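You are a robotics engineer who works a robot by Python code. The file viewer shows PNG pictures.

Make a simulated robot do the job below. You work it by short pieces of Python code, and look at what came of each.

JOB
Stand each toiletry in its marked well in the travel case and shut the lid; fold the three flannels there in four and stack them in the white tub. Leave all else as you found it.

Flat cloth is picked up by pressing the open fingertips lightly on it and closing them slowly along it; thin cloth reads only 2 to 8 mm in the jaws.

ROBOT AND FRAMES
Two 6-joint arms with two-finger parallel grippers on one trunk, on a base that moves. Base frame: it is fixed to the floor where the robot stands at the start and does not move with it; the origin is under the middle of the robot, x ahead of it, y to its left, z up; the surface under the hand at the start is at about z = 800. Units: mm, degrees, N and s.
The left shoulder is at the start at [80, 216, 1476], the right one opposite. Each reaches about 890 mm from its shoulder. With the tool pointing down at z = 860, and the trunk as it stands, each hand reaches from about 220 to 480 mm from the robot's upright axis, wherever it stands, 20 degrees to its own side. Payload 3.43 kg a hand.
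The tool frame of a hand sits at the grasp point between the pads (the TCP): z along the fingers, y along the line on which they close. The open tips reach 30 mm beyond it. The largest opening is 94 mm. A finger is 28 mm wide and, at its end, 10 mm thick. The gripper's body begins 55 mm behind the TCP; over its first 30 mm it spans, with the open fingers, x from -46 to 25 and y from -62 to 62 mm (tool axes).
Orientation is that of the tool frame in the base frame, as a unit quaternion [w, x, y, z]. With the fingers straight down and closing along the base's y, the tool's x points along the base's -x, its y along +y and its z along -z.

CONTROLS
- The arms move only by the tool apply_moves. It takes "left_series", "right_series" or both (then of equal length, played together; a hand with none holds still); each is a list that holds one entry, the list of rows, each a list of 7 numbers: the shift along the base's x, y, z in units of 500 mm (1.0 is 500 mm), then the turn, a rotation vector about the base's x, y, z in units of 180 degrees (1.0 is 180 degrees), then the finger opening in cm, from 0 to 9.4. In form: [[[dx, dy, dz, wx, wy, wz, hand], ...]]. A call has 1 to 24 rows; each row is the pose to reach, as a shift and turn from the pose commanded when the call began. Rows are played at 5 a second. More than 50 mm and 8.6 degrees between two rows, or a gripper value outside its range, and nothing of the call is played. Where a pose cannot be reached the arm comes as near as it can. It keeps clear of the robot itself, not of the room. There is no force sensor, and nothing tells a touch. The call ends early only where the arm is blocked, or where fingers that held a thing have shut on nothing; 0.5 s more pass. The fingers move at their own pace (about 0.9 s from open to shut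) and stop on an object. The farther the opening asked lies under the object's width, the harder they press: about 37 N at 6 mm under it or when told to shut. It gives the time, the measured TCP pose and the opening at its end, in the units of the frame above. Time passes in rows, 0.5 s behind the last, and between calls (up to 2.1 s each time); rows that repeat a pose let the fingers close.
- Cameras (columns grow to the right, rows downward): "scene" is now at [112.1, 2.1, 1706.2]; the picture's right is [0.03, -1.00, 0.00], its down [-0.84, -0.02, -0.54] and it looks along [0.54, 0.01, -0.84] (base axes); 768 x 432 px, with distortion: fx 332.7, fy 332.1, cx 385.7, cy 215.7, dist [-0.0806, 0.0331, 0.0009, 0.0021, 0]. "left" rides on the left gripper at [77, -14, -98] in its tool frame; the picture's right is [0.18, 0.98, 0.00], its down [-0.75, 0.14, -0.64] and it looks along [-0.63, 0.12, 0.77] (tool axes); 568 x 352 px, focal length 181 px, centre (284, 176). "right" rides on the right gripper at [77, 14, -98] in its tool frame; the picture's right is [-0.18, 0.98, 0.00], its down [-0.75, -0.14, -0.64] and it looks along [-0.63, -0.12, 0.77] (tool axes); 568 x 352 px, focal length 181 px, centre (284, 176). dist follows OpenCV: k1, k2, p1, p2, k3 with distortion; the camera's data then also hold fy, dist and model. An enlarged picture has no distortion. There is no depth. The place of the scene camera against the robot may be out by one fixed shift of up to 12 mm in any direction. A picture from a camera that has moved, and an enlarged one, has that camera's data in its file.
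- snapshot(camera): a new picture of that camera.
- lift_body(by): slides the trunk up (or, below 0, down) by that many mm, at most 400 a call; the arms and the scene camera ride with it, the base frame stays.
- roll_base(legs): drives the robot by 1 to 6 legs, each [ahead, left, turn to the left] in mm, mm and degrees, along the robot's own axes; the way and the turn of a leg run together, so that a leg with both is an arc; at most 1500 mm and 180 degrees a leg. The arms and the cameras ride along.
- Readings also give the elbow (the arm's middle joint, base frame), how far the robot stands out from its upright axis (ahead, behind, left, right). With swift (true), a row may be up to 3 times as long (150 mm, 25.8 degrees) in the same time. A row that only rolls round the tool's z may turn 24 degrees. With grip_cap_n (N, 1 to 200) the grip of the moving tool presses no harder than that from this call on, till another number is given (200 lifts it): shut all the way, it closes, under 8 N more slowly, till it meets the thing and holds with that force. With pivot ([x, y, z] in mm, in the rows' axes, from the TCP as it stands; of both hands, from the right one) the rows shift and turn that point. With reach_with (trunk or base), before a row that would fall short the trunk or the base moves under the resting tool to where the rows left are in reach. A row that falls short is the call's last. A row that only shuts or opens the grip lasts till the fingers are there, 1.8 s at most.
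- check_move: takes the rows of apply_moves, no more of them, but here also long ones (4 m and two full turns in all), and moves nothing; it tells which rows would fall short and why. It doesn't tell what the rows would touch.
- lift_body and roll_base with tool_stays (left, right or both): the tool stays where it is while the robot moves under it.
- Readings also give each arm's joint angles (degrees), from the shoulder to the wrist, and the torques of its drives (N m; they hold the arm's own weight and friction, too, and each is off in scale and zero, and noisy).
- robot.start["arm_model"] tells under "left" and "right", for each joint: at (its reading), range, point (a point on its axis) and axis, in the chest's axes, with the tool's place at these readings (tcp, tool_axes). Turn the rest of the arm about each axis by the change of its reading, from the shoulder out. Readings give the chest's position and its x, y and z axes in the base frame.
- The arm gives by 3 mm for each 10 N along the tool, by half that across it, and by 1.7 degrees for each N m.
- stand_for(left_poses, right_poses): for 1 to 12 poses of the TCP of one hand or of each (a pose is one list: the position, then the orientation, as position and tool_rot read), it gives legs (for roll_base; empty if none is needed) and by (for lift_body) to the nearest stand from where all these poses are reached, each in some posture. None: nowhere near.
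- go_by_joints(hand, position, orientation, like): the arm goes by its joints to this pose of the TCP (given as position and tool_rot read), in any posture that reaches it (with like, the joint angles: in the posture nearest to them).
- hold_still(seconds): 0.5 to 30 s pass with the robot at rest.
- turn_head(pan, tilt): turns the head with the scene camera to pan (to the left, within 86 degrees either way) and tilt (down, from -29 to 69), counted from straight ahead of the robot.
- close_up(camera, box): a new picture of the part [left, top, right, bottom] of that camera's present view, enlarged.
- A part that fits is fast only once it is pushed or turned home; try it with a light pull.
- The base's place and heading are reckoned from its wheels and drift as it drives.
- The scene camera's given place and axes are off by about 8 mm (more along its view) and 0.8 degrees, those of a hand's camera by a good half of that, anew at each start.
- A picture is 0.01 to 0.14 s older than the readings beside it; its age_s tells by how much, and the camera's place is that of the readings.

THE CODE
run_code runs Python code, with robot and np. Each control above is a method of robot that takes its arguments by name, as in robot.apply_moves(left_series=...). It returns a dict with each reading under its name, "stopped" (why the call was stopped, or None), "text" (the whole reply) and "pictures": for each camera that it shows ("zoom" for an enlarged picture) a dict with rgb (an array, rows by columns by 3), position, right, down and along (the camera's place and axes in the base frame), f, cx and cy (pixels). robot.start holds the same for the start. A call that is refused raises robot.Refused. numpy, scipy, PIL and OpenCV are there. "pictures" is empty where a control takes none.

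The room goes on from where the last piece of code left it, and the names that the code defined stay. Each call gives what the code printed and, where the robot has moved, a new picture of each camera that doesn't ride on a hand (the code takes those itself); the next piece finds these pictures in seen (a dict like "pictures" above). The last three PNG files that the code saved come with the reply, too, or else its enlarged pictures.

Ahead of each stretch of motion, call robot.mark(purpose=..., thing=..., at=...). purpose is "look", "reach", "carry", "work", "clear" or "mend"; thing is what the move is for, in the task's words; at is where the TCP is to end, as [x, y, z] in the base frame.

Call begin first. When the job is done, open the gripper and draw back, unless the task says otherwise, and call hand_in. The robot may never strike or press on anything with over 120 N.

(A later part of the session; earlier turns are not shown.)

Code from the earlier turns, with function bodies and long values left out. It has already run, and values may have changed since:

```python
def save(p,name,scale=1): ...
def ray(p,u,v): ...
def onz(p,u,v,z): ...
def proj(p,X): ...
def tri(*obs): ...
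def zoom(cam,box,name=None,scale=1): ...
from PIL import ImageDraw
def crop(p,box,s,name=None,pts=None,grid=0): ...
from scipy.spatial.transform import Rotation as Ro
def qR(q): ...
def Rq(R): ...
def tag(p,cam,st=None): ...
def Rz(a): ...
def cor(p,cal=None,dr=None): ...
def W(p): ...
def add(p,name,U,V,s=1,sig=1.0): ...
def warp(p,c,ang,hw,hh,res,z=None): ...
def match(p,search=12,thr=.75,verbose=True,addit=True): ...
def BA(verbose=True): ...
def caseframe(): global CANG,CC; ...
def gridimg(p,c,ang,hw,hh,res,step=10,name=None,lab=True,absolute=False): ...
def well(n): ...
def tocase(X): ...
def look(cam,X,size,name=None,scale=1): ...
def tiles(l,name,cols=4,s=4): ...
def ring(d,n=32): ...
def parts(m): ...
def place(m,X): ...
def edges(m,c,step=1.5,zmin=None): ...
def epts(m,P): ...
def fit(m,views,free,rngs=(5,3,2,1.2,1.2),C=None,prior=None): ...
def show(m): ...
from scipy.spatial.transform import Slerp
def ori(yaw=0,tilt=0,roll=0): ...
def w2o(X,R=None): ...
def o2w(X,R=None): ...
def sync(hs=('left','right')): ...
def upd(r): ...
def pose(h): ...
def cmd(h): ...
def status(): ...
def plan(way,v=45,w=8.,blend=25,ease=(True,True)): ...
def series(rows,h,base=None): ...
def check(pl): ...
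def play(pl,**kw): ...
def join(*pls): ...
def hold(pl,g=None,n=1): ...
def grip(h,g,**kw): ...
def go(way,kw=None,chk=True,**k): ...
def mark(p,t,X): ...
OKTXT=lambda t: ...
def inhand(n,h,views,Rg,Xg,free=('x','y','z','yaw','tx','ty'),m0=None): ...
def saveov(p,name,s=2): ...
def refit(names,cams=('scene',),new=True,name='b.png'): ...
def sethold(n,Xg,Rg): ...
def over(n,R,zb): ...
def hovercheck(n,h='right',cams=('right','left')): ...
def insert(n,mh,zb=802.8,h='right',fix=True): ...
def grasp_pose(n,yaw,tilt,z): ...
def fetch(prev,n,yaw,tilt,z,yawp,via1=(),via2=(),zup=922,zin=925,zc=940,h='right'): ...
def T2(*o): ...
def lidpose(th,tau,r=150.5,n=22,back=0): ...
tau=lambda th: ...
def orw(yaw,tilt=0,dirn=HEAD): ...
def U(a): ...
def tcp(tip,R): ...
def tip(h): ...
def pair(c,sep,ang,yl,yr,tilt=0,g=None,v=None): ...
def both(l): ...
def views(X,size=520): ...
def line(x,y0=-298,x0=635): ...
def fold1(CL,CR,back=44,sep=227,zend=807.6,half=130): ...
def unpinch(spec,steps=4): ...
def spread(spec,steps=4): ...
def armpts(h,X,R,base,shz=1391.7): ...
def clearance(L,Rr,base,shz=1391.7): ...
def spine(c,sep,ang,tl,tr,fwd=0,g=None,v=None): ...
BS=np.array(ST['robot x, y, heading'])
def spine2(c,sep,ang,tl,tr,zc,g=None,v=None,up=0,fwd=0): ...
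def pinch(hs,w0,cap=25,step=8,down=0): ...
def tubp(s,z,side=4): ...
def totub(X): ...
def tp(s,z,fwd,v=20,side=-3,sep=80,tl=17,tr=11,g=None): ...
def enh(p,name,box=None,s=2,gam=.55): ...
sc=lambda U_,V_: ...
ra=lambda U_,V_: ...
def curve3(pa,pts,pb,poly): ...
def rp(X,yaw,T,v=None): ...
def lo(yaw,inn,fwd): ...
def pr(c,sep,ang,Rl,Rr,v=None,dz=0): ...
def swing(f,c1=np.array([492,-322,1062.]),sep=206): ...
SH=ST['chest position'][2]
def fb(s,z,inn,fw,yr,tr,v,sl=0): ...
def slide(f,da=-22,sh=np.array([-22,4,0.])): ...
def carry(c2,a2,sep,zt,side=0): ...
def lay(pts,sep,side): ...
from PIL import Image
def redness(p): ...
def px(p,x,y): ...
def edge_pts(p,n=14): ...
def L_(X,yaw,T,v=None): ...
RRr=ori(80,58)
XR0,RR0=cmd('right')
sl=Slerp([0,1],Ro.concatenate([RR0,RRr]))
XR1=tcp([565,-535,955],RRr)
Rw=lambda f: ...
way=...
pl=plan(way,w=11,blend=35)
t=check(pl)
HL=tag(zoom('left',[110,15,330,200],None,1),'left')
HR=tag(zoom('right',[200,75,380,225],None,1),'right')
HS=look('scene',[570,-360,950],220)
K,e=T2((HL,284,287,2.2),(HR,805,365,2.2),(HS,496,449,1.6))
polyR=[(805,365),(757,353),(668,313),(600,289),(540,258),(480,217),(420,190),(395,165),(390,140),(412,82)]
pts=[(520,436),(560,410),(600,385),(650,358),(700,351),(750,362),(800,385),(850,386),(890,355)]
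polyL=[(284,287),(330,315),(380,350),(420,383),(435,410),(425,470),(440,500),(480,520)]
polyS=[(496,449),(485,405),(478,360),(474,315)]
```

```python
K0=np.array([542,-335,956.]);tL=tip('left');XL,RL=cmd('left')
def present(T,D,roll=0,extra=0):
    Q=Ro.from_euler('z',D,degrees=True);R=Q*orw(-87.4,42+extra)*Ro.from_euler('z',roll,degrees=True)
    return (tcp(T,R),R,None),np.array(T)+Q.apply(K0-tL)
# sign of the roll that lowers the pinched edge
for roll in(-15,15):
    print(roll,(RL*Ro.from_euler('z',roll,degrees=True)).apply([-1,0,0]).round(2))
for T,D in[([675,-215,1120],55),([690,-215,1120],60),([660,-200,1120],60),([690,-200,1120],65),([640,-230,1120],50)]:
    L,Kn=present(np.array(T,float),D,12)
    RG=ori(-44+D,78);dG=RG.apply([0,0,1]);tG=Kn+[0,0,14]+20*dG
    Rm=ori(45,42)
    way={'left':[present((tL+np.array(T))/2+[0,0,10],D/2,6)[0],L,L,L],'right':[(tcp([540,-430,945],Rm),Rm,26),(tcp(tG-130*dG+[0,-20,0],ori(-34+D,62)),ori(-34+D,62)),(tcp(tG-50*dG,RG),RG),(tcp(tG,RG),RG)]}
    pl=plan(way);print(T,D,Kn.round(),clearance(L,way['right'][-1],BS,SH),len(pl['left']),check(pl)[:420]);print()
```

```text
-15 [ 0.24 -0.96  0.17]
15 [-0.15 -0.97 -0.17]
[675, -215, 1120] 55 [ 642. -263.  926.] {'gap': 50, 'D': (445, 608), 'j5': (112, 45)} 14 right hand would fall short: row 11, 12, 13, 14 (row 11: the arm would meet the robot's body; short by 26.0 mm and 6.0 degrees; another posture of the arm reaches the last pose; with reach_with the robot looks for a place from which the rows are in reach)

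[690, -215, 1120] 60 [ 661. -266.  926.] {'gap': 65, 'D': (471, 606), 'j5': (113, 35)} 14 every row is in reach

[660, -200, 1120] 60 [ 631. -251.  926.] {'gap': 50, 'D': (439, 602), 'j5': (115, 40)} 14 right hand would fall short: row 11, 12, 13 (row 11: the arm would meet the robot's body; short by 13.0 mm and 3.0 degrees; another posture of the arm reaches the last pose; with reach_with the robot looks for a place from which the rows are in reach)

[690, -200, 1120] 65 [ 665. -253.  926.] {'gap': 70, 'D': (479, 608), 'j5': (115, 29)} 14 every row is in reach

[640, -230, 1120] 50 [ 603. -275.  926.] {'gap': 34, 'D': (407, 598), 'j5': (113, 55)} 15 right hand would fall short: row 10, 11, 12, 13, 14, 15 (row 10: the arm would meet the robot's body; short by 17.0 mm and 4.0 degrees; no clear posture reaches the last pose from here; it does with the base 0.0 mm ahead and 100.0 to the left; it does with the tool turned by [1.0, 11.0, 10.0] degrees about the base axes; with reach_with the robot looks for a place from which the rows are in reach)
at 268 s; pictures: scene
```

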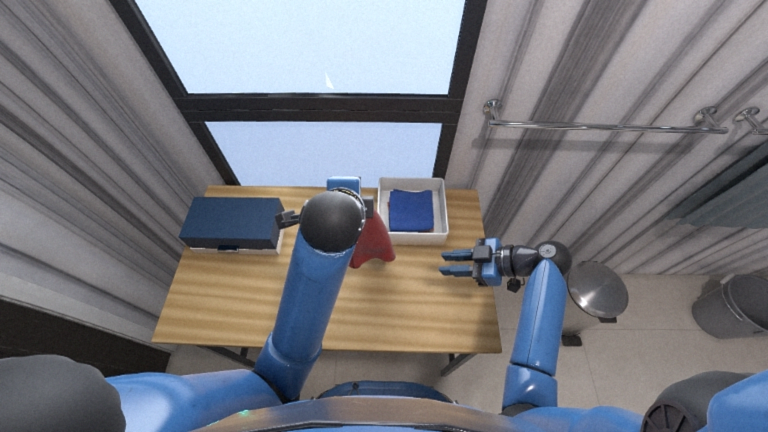

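```python
import scipy.sparse as sp, scipy.optimize as so, time
from scipy.spatial import cKDTree
NN=14;hh_=20.
idx=lambda i,j:i*NN+j   # i along the pinched edge, j into the cloth
UV=np.array([[i*hh_,j*hh_] for i in range(NN) for j in range(NN)])
ed=[(idx(i,j),idx(i+1,j)) for i in range(NN-1) for j in range(NN)]+[(idx(i,j),idx(i,j+1)) for i in range(NN) for j in range(NN-1)]
dg=[(idx(i,j),idx(i+1,j+1)) for i in range(NN-1) for j in range(NN-1)]+[(idx(i+1,j),idx(i,j+1)) for i in range(NN-1) for j in range(NN-1)]
E_=np.array(ed+dg);L0_=np.linalg.norm(UV[E_[:,0]]-UV[E_[:,1]],axis=1);kk=np.r_[np.full(len(ed),60.),np.full(len(dg),6.)]
rows=[];
def addrow(d): rows.append(d)
for i in range(NN):
    for j in range(1,NN-1):
        addrow({idx(i,j-1):1,idx(i,j):-2,idx(i,j+1):1});addrow({idx(j-1,i):1,idx(j,i):-2,idx(j+1,i):1})
for i in range(NN-1):
    for j in range(NN-1):
        s=2**.5;addrow({idx(i,j):s,idx(i+1,j+1):s,idx(i+1,j):-s,idx(i,j+1):-s})
Db=sp.lil_matrix((len(rows),NN*NN))
for r_,d in enumerate(rows):
    for k,v in d.items(): Db[r_,k]=v
Db=Db.tocsr();Qb=(Db.T@Db).tocsr()
wt=np.array([(.5 if i in(0,NN-1) else 1)*(.5 if j in(0,NN-1) else 1) for i in range(NN) for j in range(NN)])
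def clampset(T,R):
    P={}
    for i in(0,1):
        x=12-24*i
        P[idx(i,0)]=T+R.apply([x,-2.5,2]);P[idx(i,1)]=T+R.apply([x,0,-18]);P[idx(i,2)]=T+R.apply([x,2.5,2])
    return P
def relax(X,T,R,c,it=1500):
    P=clampset(T,R);fx=list(P);X=X.copy();X[fx]=[P[k] for k in fx];fr=np.setdiff1d(np.arange(NN*NN),fx);kb=c**3/hh_**4
    def f(v):
        X[fr]=v.reshape(-1,3);d=X[E_[:,0]]-X[E_[:,1]];l=np.linalg.norm(d,axis=1);s=l-L0_
        G=np.zeros_like(X);g=(kk*s/l)[:,None]*d;np.add.at(G,E_[:,0],g);np.add.at(G,E_[:,1],-g)
        QX=Qb@(X-T);e=.5*(kk*s*s).sum()+.5*kb*((X-T)*QX).sum()+(wt*(X[:,2]-T[2])).sum();G+=kb*QX;G[:,2]+=wt
        pr_=cKDTree(X).query_pairs(15,output_type='ndarray')
        if len(pr_):
            pr_=pr_[np.abs(UV[pr_[:,0]]-UV[pr_[:,1]]).max(1)>45];d=X[pr_[:,0]]-X[pr_[:,1]];l=np.linalg.norm(d,axis=1)+1e-9;s=l-15
            e+=.25*(s*s).sum();g=(.5*s/l)[:,None]*d;np.add.at(G,pr_[:,0],g);np.add.at(G,pr_[:,1],-g)
        return e,G[fr].ravel()
    r=so.minimize(f,X[fr].ravel(),jac=True,method='L-BFGS-B',options=dict(maxiter=it,maxfun=it*2,maxcor=20,ftol=1e-13))
    X[fr]=r.x.reshape(-1,3);return X,r.fun
# first guess: a cone through the measured hem
hem=np.array([[542,-335,956],[575,-366,936],[582,-392,925],[590,-422,925],[620,-420,900],[640,-390,860],[640,-360,835],[600,-345,880],[558,-328,921],[560,-305,925],[590,-290,930],[620,-285,930]],float)
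apex=tL+[0,8,20];dirs=(hem-apex)/np.linalg.norm(hem-apex,axis=1)[:,None];arc=np.r_[0,np.cumsum(np.arccos(np.clip((dirs[1:]*dirs[:-1]).sum(1),-1,1)))];print(np.degrees(arc[-1]))
X0=np.zeros((NN*NN,3))
for k,(u,v) in enumerate(UV):
    a=np.arctan2(v+1e-3,u+1e-3)/(np.pi/2)*arc[-1];d=np.array([np.interp(a,arc,dirs[:,m]) for m in range(3)]);X0[k]=apex+d/np.linalg.norm(d)*np.hypot(u,v)*.95
print('y_tool',RL.apply([0,1,0]))
def hemplot(Xs,name,cols=4,s=1.5):
    im=Image.new('RGB',(330*cols,330*((len(Xs)+cols-1)//cols)),'white');d=ImageDraw.Draw(im)
    for n,(lab,X,T) in enumerate(Xs):
        ox,oy=165+330*(n%cols),165+330*(n//cols);f=lambda p:(ox-(p[1]-T[1])*s,oy-(p[0]-T[0])*s)
        d.line([f(X[idx(NN-1,j)]) for j in range(NN)]+[f(X[idx(i,NN-1)]) for i in range(NN-1,-1,-1)],fill='red',width=3)
        d.line([f(X[idx(i,0)]) for i in range(NN)],fill='blue',width=2);d.line([f(X[idx(0,j)]) for j in range(NN)],fill='green',width=2)
        K=X[idx(NN-1,0)];b=X[idx(NN-1,1)]-K
        d.text((ox-160,oy-160),'%s K %s dir %d'%(lab,(K-T).round(),np.degrees(np.arctan2(b[1],b[0]))),fill='black');d.ellipse([ox-3,oy-3,ox+3,oy+3],fill='black');d.rectangle([ox-165,oy-165,ox+165,oy+165],outline='grey')
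    im.save(name)
t0=time.time();res=[]
for c in(20,26,32,40):
    X,e=relax(X0,tL,RL,c,2500);res.append(('c%d'%c,X,tL))
print(time.time()-t0);hemplot(res,'a.png');print(K0-tL)
```

```text
81.94320016214444
y_tool [0.74237981 0.03371127 0.66913061]
2.6616344451904297
[-5.84740608e+01 -1.55910485e-01 -1.93979071e+02]
at 268 s; pictures: a.png
```

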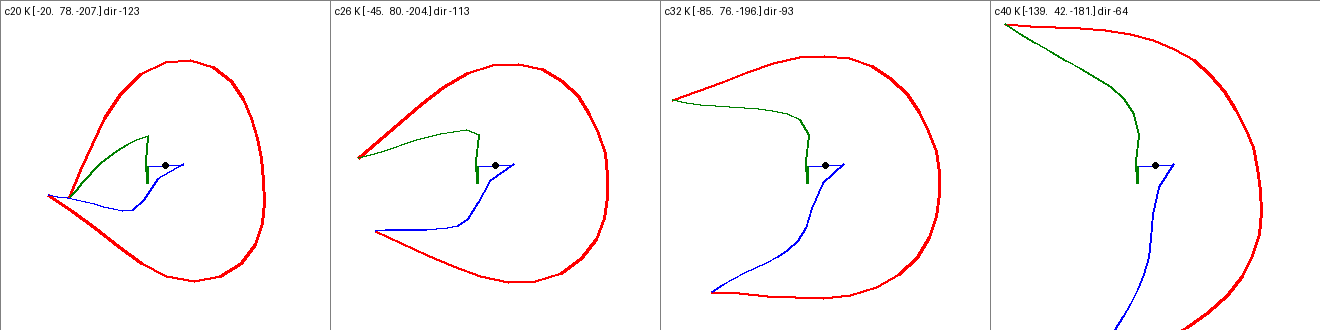

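```python
res=[];XS={}
for c in(10,12,14,17):
    X,e=relax(X0,tL,RL,c,4000);res.append(('c%d'%c,X,tL));XS[c]=X
def turn(X,Ra,Rb,c,n=8):
    sl=Slerp([0,1],Ro.concatenate([Ra,Rb]));Rp=Ra
    for k in range(1,n+1):
        R=sl(k/n);w=(R*Rp.inv()).as_rotvec();X=tL+Ro.from_rotvec([0,0,w[2]]).apply(X-tL);X,e=relax(X,tL,R,c,1200 if k<n else 3000);Rp=R
    return X
for c in(12,14):
    for lab,Rb in[('roll+30',RL*Ro.from_euler('z',30,degrees=True)),('roll-45',RL*Ro.from_euler('z',-45,degrees=True)),('roll-90',RL*Ro.from_euler('z',-90,degrees=True)),('roll-135',RL*Ro.from_euler('z',-135,degrees=True))]:
        res.append(('c%d %s'%(c,lab),turn(XS[c],RL,Rb,c),tL))
hemplot(res,'a.png')
```

```text
at 268 s; pictures: a.png
```

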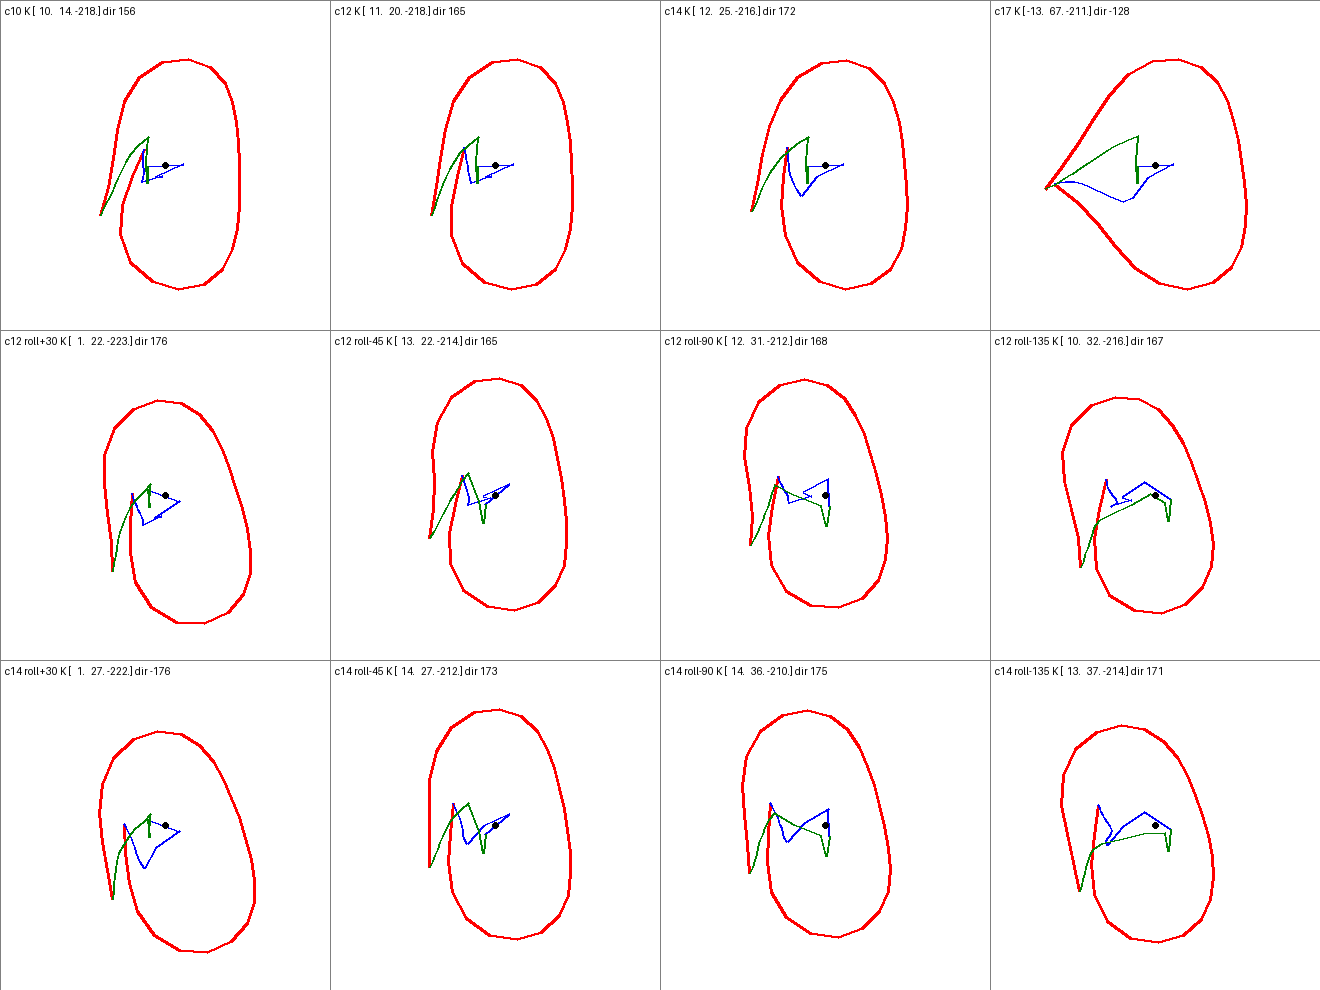

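```python
def tryp(T,D,extra,dpt=0):
    L,Kn=present(np.array(T,float),D,0,extra)
    RG=ori(-44+D+dpt,78);dG=RG.apply([0,0,1]);tG=Kn+[0,0,14]+20*dG
    Rm=ori(45,42)
    way={'left':[present((tL+np.array(T))/2+[0,0,10],D/2,0,extra/2)[0],L,L,L],'right':[(tcp([560,-430,945],Rm),Rm,26),(tcp(tG-105*dG+[0,-25,0],ori(-30+D+dpt,62)),ori(-30+D+dpt,62)),(tcp(tG-50*dG,RG),RG),(tcp(tG,RG),RG)]}
    pl=plan(way);t=check(pl);return ('OK' if OKTXT(t) else t[:150]),clearance(L,way['right'][-1],BS,SH)
for T,D,ex in[([710,-225,1120],62,0),([720,-220,1120],66,0),([740,-220,1120],70,0),([720,-220,1120],70,8),([740,-210,1120],75,8),([720,-235,1120],60,0)]:
    for dpt in(-12,0): print(T,D,ex,dpt,tryp(T,D,ex,dpt))
```

```text
[710, -225, 1120] 62 0 -12 ('OK', {'gap': 55, 'D': (497, 625), 'j5': (113, 45)})
[710, -225, 1120] 62 0 0 ('OK', {'gap': 75, 'D': (497, 607), 'j5': (113, 29)})
[720, -220, 1120] 66 0 -12 ('OK', {'gap': 66, 'D': (515, 625), 'j5': (113, 39)})
[720, -220, 1120] 66 0 0 ('OK', {'gap': 83, 'D': (515, 610), 'j5': (113, 22)})
[740, -220, 1120] 70 0 -12 ('OK', {'gap': 83, 'D': (544, 630), 'j5': (113, 31)})
[740, -220, 1120] 70 0 0 ('OK', {'gap': 97, 'D': (544, 618), 'j5': (113, 14)})
[720, -220, 1120] 70 8 -12 ('OK', {'gap': 69, 'D': (534, 620), 'j5': (112, 33)})
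[720, -220, 1120] 70 8 0 ('OK', {'gap': 77, 'D': (534, 608), 'j5': (112, 16)})
[740, -210, 1120] 75 8 -12 ('OK', {'gap': 82, 'D': (563, 630), 'j5': (112, 25)})
[740, -210, 1120] 75 8 0 ('OK', {'gap': 92, 'D': (563, 622), 'j5': (112, 8)})
[720, -235, 1120] 60 0 -12 ('OK', {'gap': 57, 'D': (504, 627), 'j5': (111, 46)})
[720, -235, 1120] 60 0 0 ('OK', {'gap': 77, 'D': (504, 608), 'j5': (111, 30)})
at 268 s; pictures: scene
```

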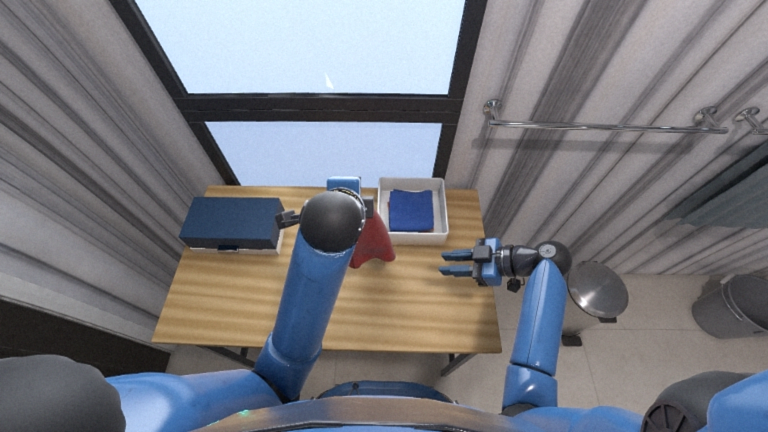

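```python
TPR=np.array([715,-228,1122.]);DD=62
L,Kn=present(TPR,DD);RG=ori(-44+DD,78);dG=RG.apply([0,0,1]);tG=Kn+[0,0,14]+20*dG
Rm=ori(50,45);Rq=ori(24,64)
way={'left':[present(np.array([628,-285,1148.]),22)[0]+(22,),present(np.array([685,-243,1135.]),48)[0]+(22,),L+(16,)],
     'right':[(tcp([552,-460,950],ori(62,48)),ori(62,48),26),(tcp([565,-370,950],ori(40,50)),ori(40,50)),(tcp(tG-95*dG+[0,-4,-6],Rq),Rq)]}
pl=plan(way,blend=30);t=check(pl);print(len(pl['left']),t,Kn)
print([clearance(a,b,BS,SH) for a,b in list(zip(pl['left'],pl['right']))[::3]+[(pl['left'][-1],pl['right'][-1])]])
if OKTXT(t):
    mark('reach','red flannel',tcp(tG,RG));play(pl);status()
    l=tag(robot.snapshot(camera='left')['pictures']['left'],'left');r=tag(robot.snapshot(camera='right')['pictures']['right'],'right');save(r,'c.png',1.6)
    HL=tag(zoom('left',[110,15,330,200],None,1),'left');enh(HL,'a.png',None,2.2,.7)
    HR=look('right',Kn+[0,0,15],200);enh(HR,'b.png',None,2.2,.7)
```

```text
15 every row is in reach [ 687.68575208 -279.70272677  928.02092891]
[{'gap': 257, 'D': (311, 481), 'j5': (106, 97)}, {'gap': 213, 'D': (342, 429), 'j5': (109, 77)}, {'gap': 139, 'D': (397, 420), 'j5': (110, 56)}, {'gap': 71, 'D': (451, 441), 'j5': (112, 45)}, {'gap': 46, 'D': (486, 482), 'j5': (112, 38)}, {'gap': 36, 'D': (502, 504), 'j5': (113, 37)}]
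left [ 706.8 -246.2 1144.3] err [ 0.4 -0.   0. ] [0.2 0.4 0.4] w 4.2 j [-22.9, 27.5, 0.0, 98.0, -46.5, -112.8, -28.8]
right [ 592.6 -316.9  965.4] err [-0.7  0.4  0.6] [0.2 0.1 0.2] w 26.2 j [-47.2, -5.8, 0.0, 97.6, -40.2, -37.3, 46.1]
t 271.4 chest [128.7, -423.0, 1446.4]
at 273 s; pictures: scene, c.png, a.png, b.png
```

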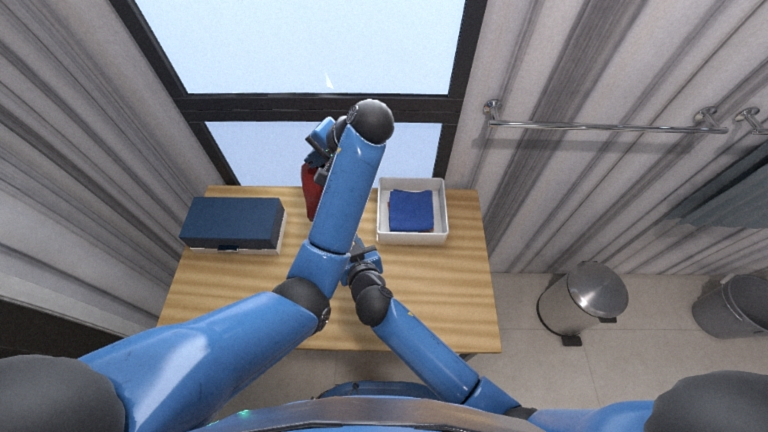

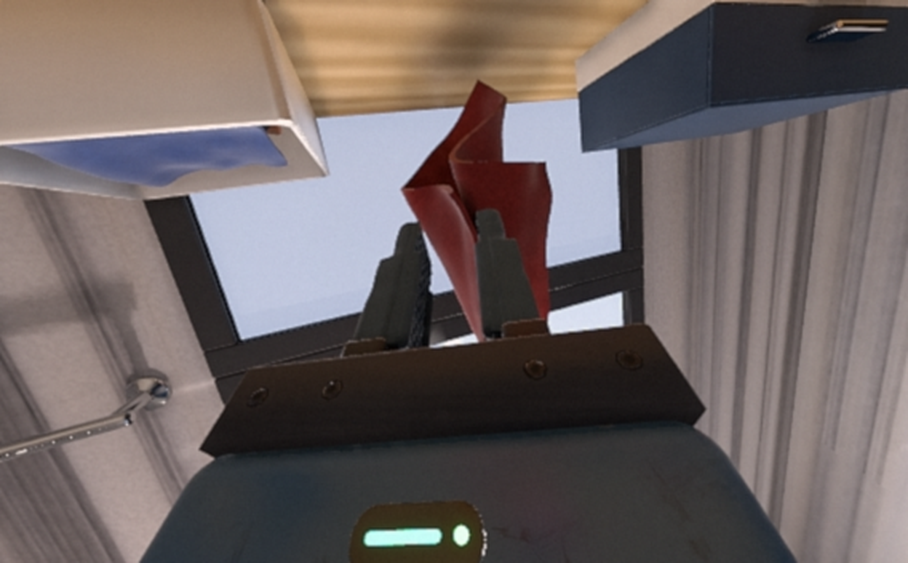

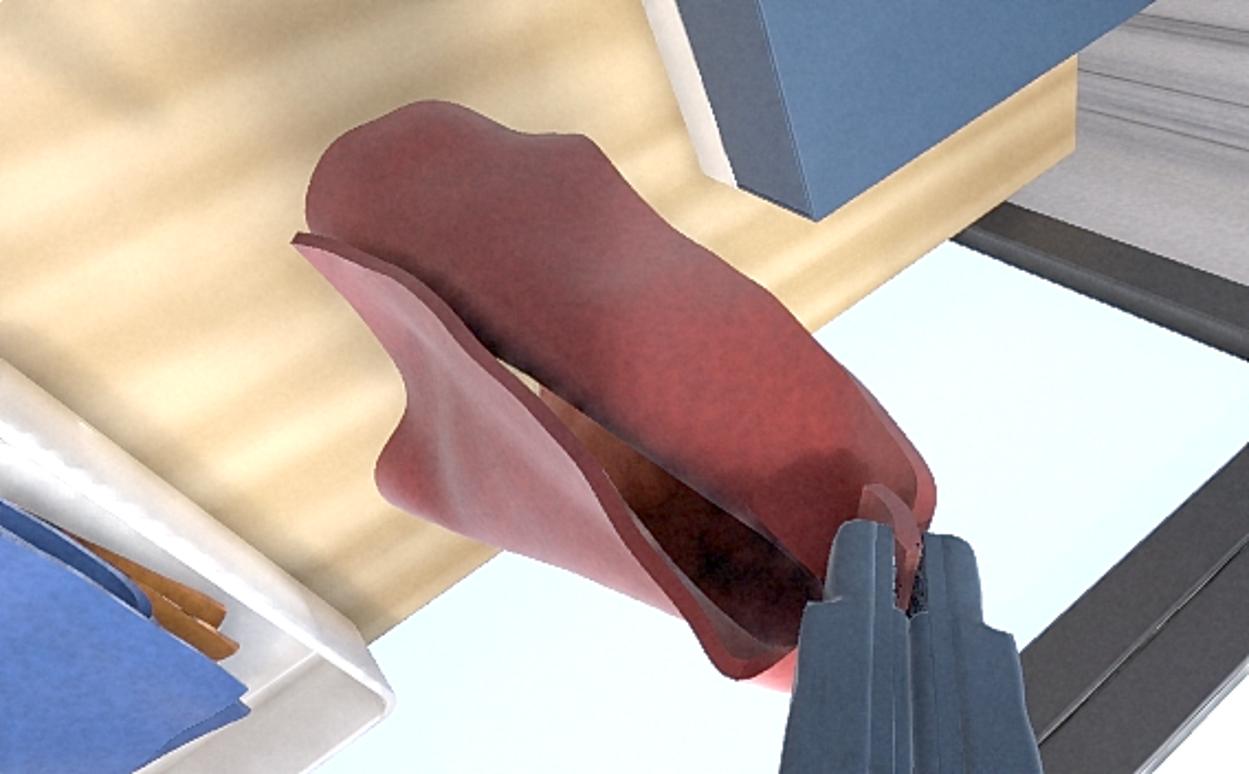

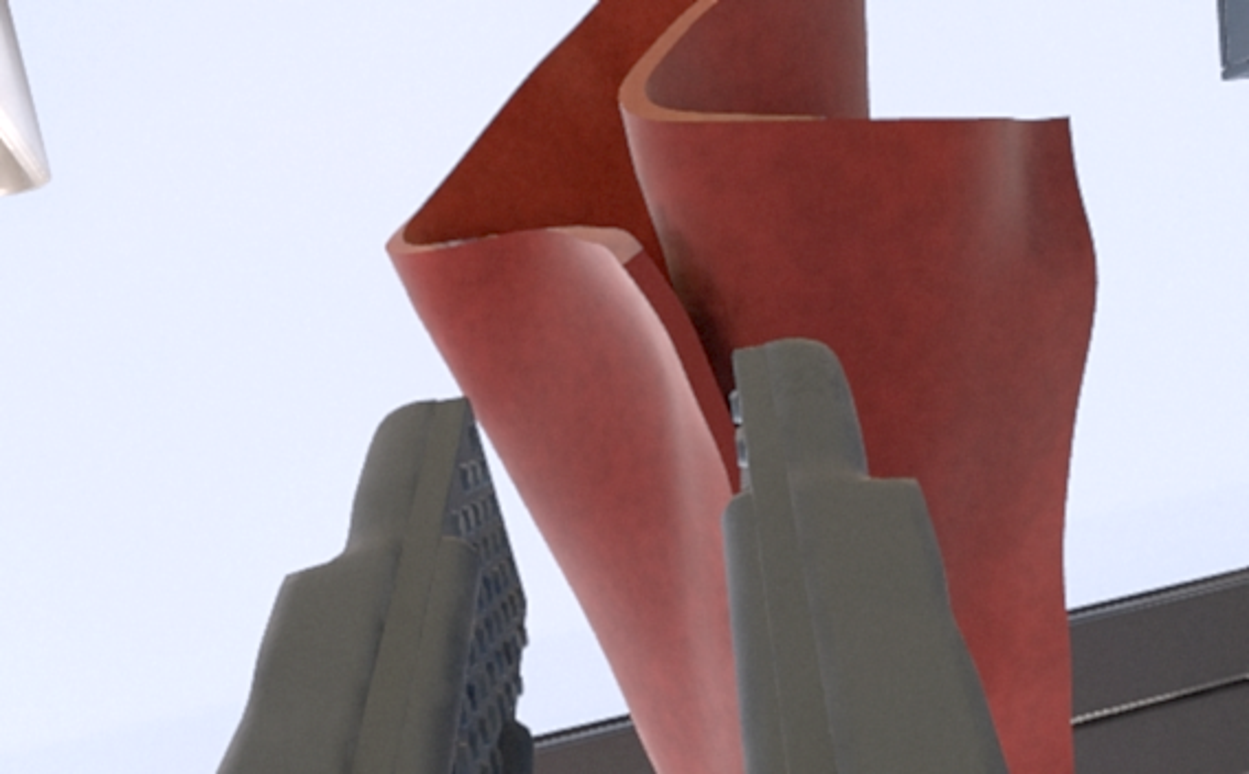

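```python
HL=tag(zoom('left',[110,15,330,200],None,1),'left');enh(HL,'a.png',None,2.2,.7)
HR=look('right',Kn+[0,0,15],200);enh(HR,'b.png',None,2.2,.7)
HS=look('scene',Kn+[0,20,15],200);enh(HS,'c.png',None,1.4,.7)
```

```text
at 275 s; pictures: a.png, b.png, c.png
```

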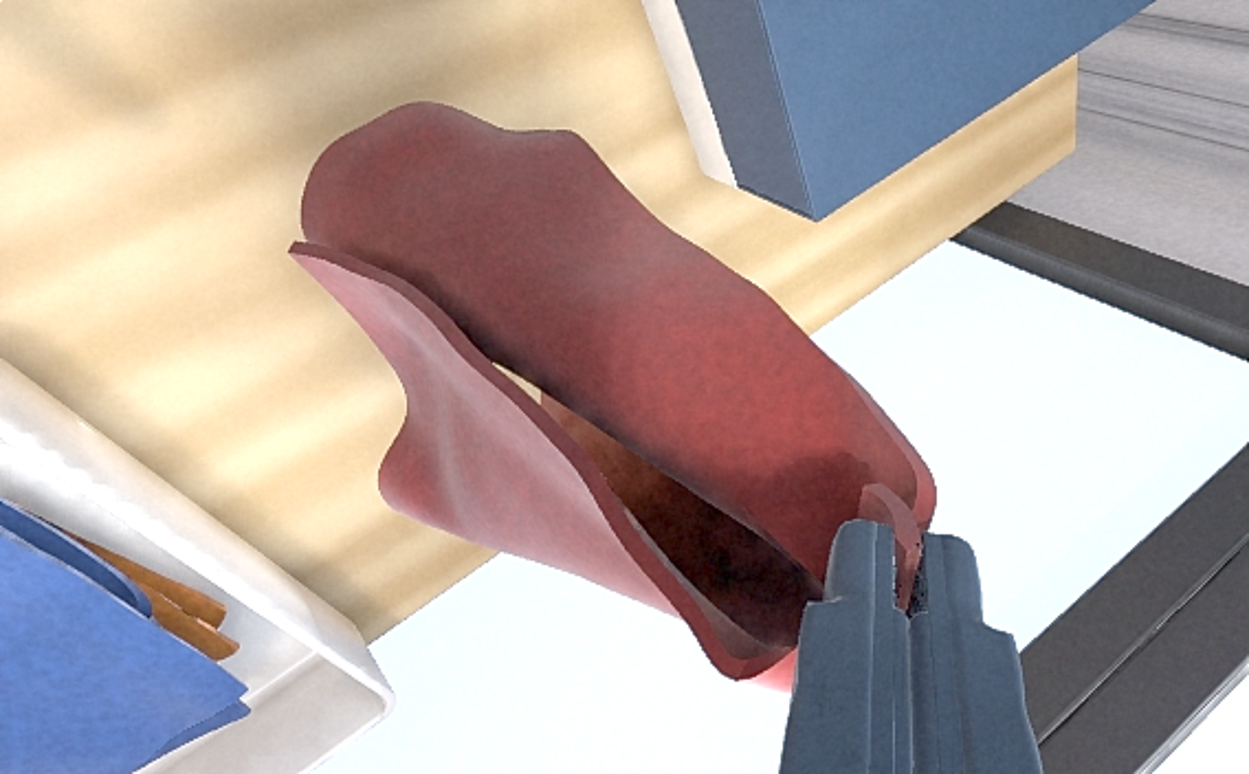

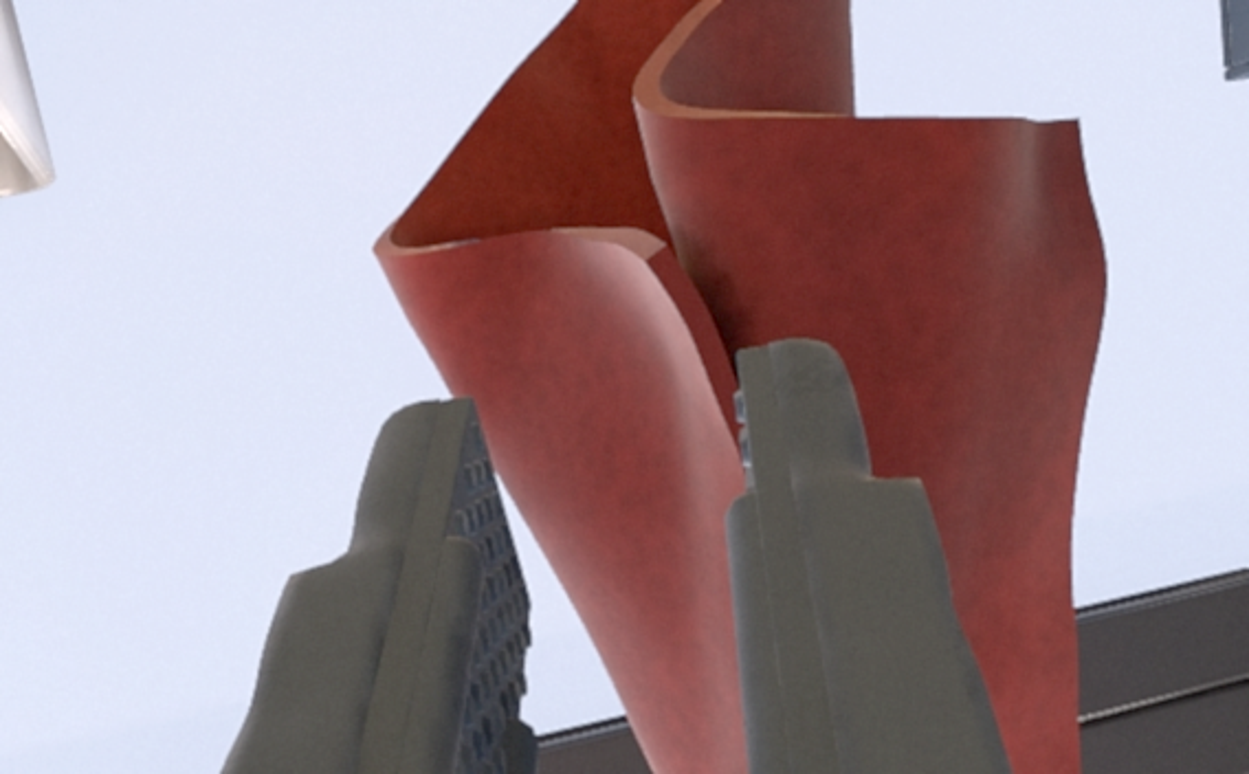

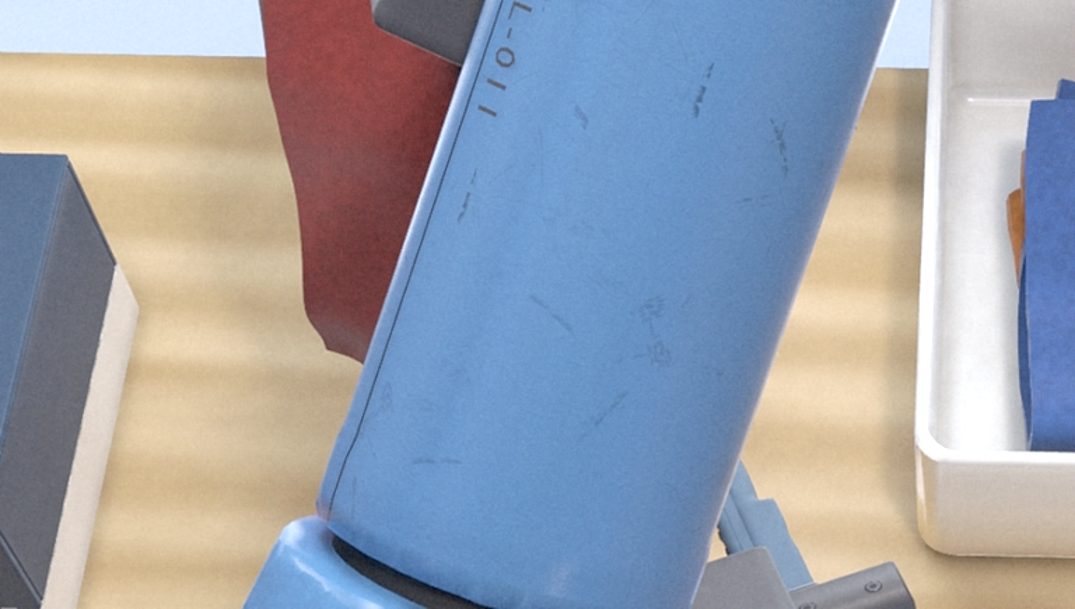

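```python
f2=lambda l:[(u/2.2,v/2.2) for u,v in l]
K,e=T2((HL,292,247,2.2),(HR,657,253,2.2));print('K',K.round(1),e)
E1L=[(292,247),(340,259),(395,283),(440,318),(490,368),(550,425),(600,490),(640,555)]
print('E1');[print(q) for q in curve3(HR,f2([(657,253),(680,290),(705,340),(725,395),(738,440)]),HL,f2(E1L))]
BL=[(292,250),(330,297),(370,340),(400,380),(407,410),(385,460),(378,485),(400,512),(440,530)]
print('hem');[print(q) for q in curve3(HR,f2([(640,243),(610,237),(560,232),(500,238),(430,251),(385,248)]),HL,f2(BL))]
LL=[(312,245),(303,220),(303,190),(320,155),(360,128),(400,106),(425,101),(460,112),(505,130),(570,130)]
print('lobe hem');[print(q) for q in curve3(HR,f2([(640,105),(670,119),(720,120),(800,119),(900,118),(1000,118),(1078,121)]),HL,f2(LL))]
print(T2((HL,570,130,2.2),(HR,1078,121,2.2),(HS,327,350,1.4)),T2((HL,570,130,2.2),(HR,1078,121,2.2)))
print(W(HR)['position'],W(HL)['position'],tip('right'))
```

```text
K [ 685.8 -271.9  923.1] [0.5, 0.5]
E1
(array([ 782.4, -235. ,  915.8]), 0.1)
(array([ 685.4, -269.7,  929.3]), 0.0)
(array([ 685.7, -266.7,  937.5]), 0.0)
(array([ 684.5, -265.2,  946.6]), 0.0)
(array([ 683.2, -264.6,  954. ]), 0.0)
hem
(array([ 694.9, -271.6,  920.5]), 0.0)
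(array([ 712.6, -270.4,  917.3]), 0.0)
(array([ 736.8, -271.6,  912.9]), 0.0)
(array([ 747.7, -280.6,  911.3]), 0.1)
(array([ 756.6, -293. ,  911.1]), 0.0)
(array([ 771.6, -299. ,  907.7]), 0.0)
lobe hem
(array([ 694.7, -266.7,  899.4]), 1.2)
(array([ 690.7, -264.9,  902.9]), 0.0)
(array([ 682.1, -260.3,  905.4]), 0.0)
(array([ 674.7, -250.5,  907.8]), 0.1)
(array([ 671.5, -235.2,  909.9]), 0.0)
(array([ 671.2, -217.7,  911.7]), 0.0)
(array([ 688.4, -189.9,  911.4]), 0.0)
(array([ 691.55229846, -184.22838505,  910.55470708]), [5.4, 2.6, 4.2]) (array([ 694.40764506, -181.23283724,  910.66435862]), [3.2, 3.2])
[ 478.70113765 -352.34348097  938.88492297] [ 601.67966112 -280.89866027 1205.7747591 ] [ 617.16825692 -305.84693388  952.24545973]
at 275 s; pictures: none, as the robot has not moved
```

```python
EG=np.array([685.6,-267,938.])
for yw in(8,11,14):
    RG=ori(yw,80)
    RG=max([RG*Ro.from_euler('z',s,degrees=True) for s in(11,-11)],key=lambda R:R.apply([-1,0,0])[1])
    dG=RG.apply([0,0,1]);nG=RG.apply([0,1,0])
    way={'right':[(tcp(EG-14*dG-7.3*nG,RG),RG,26,18),(tcp(EG+6*dG-7.3*nG,RG),RG,None,10),(tcp(EG+26*dG-12*nG,RG),RG,None,10)]}
    pl=plan(way,blend=3);t=check(pl);print(yw,nG.round(2),t[:250],clearance(cmd('left'),way['right'][0],BS,SH))
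    if OKTXT(t):break
if OKTXT(t):
    mark('reach','red flannel',way['right'][-1][0]);go({'right':way['right'][:1]});status()
    HL=tag(zoom('left',[95,40,290,200],None,1),'left');enh(HL,'a.png',None,2.2,.7)
    HR=look('right',EG,110);enh(HR,'b.png',None,2.2,.6)
```

```text
8 [-0.17  0.97 -0.19] every row is in reach {'gap': 56, 'D': (502, 610), 'j5': (113, 46)}
left [ 706.9 -246.1 1144.1] err [ 0.5  0.1 -0.2] [0.2 0.3 0.2] w 4.2 j [-22.9, 27.5, 0.0, 98.1, -46.5, -112.8, -28.9]
right [ 643.7 -279.5  947.4] err [-0.2  0.6  0.4] [ 0.1  0.2 -0.2] w 26.2 j [-53.0, 10.0, 0.0, 66.2, -88.9, -47.0, 88.6]
t 277.0 chest [128.9, -422.8, 1446.4]
at 277 s; pictures: scene, a.png, b.png
```

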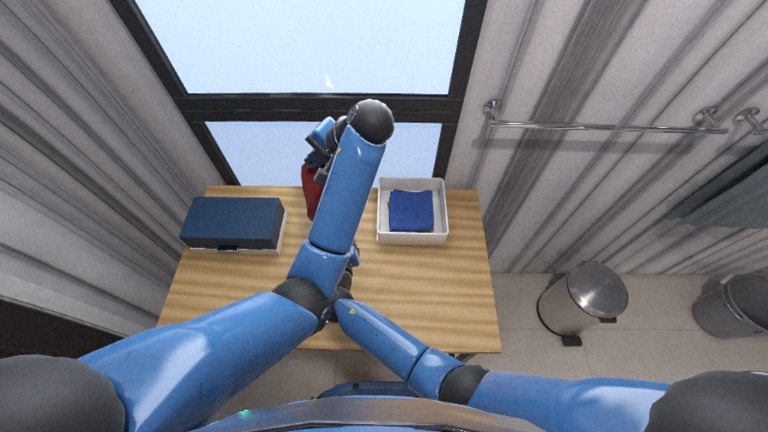

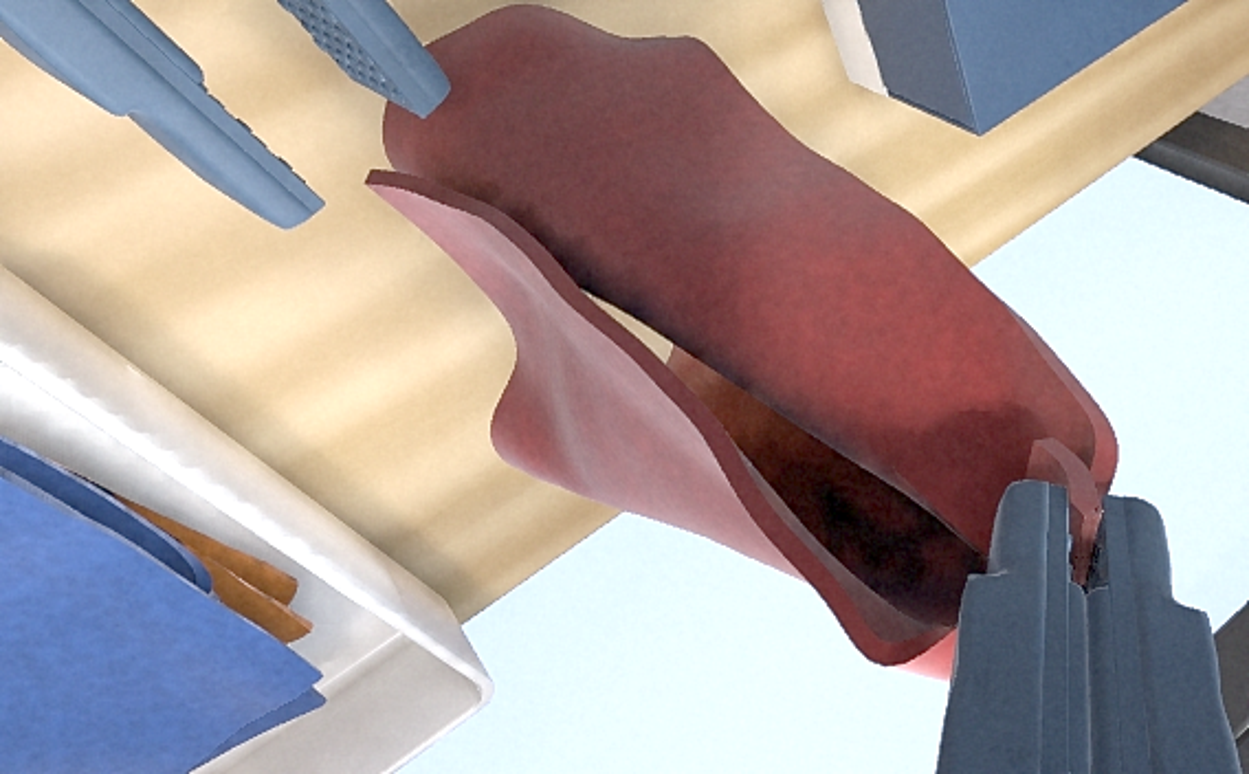

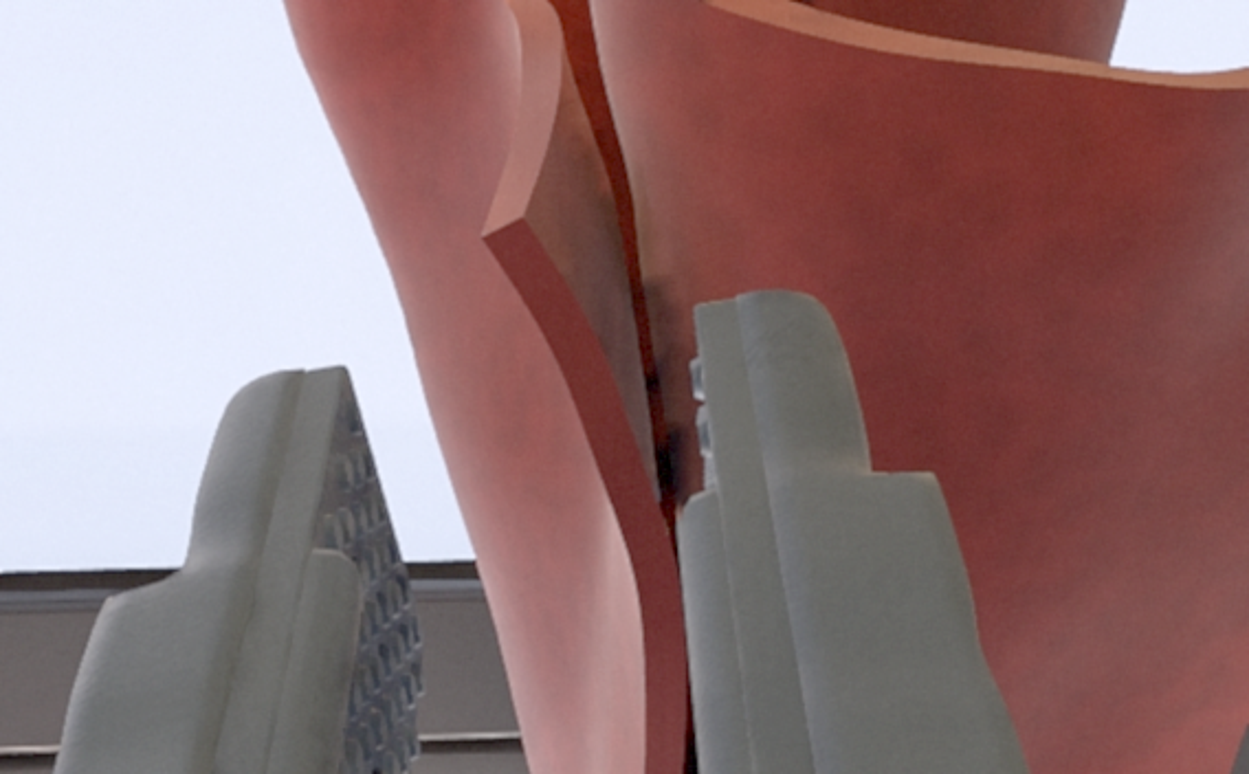

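```python
Xr,Rr_=pose('right');tt=tip('right');loc=lambda X:Rr_.inv().apply(np.array(X)-tt).round(1)
K,e=T2((HL,369,177,2.2),(HR,504,227,2.2));print('K',K.round(1),e,loc(K))
E1L=[(369,177),(420,186),(480,212),(530,250),(580,300),(650,365),(700,420)]
for q in curve3(HR,f2([(550,300),(590,380),(625,470),(655,560),(668,680)]),HL,f2(E1L)): print('E1',q,loc(q[0]))
BL=[(367,183),(410,225),(460,275),(505,320),(517,350),(500,400)]
for q in curve3(HR,f2([(520,170),(538,100),(540,30)]),HL,f2(BL)): print('hem',q,loc(q[0]))
print('fingertips seen',T2((HL,325,204,2.2),(HR,345,367,2.2)),loc(T2((HL,325,204,2.2),(HR,345,367,2.2))[0]))
```

```text
K [ 687.3 -276.1  923.9] [1.9, 1.9] [15.7  0.4 17.1]
E1 (array([ 685.3, -274.3,  929.6]), 0.0) [10.   1.4 14.4]
E1 (array([ 686. , -270.6,  936.9]), 0.0) [ 2.1  3.5 14.3]
E1 (array([ 685.9, -267.4,  945.3]), 0.0) [-6.7  5.1 13.2]
E1 (array([ 687.7, -263.9,  955.1]), 0.0) [-17.2   6.3  13.6]
E1 (array([ 686.6, -262.4,  967.3]), 0.0) [-29.1   5.7  10.6]
hem (array([ 732.8, -271.2,  928.6]), 0.0) [ 3.4 -3.3 61.3]
hem (array([ 709.4, -272.4,  917.5]), 0.0) [17.8  1.5 40.3]
hem (array([ 730.6, -269.5,  914.2]), 0.0) [17.2  1.4 62. ]
fingertips seen (array([ 684.84952742, -288.85586172,  934.61386346]), [3.0, 3.0]) [  8.3 -13.6  11.2]
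at 277 s; pictures: none, as the robot has not moved
```

```python
Xc,Rc_=cmd('right');tl_=lambda v,s:(Xc+Rc_.apply(v),Rc_,None,s)
go({'right':[tl_([1,-1.5,19],12),tl_([1,-8,28],9),tl_([1,-10,38],9)]},blend=3);status()
HL=tag(zoom('left',[95,40,290,200],None,1),'left');enh(HL,'a.png',None,2.2,.7)
HR=look('right',tip('right'),110);enh(HR,'b.png',None,2.2,.6)
```

```text
left [ 706.9 -246.  1144.1] err [ 0.5  0.2 -0.2] [0.2 0.3 0.2] w 4.2 j [-22.9, 27.5, 0.0, 98.1, -46.5, -112.8, -28.9]
right [ 682.9 -284.5  942.2] err [0.4 0.3 0.9] [ 0.1  0.3 -0.2] w 26.2 j [-48.2, 14.0, 0.0, 59.7, -92.6, -42.3, 92.1]
t 279.0 chest [128.9, -422.7, 1446.4]
at 280 s; pictures: scene, a.png, b.png
```

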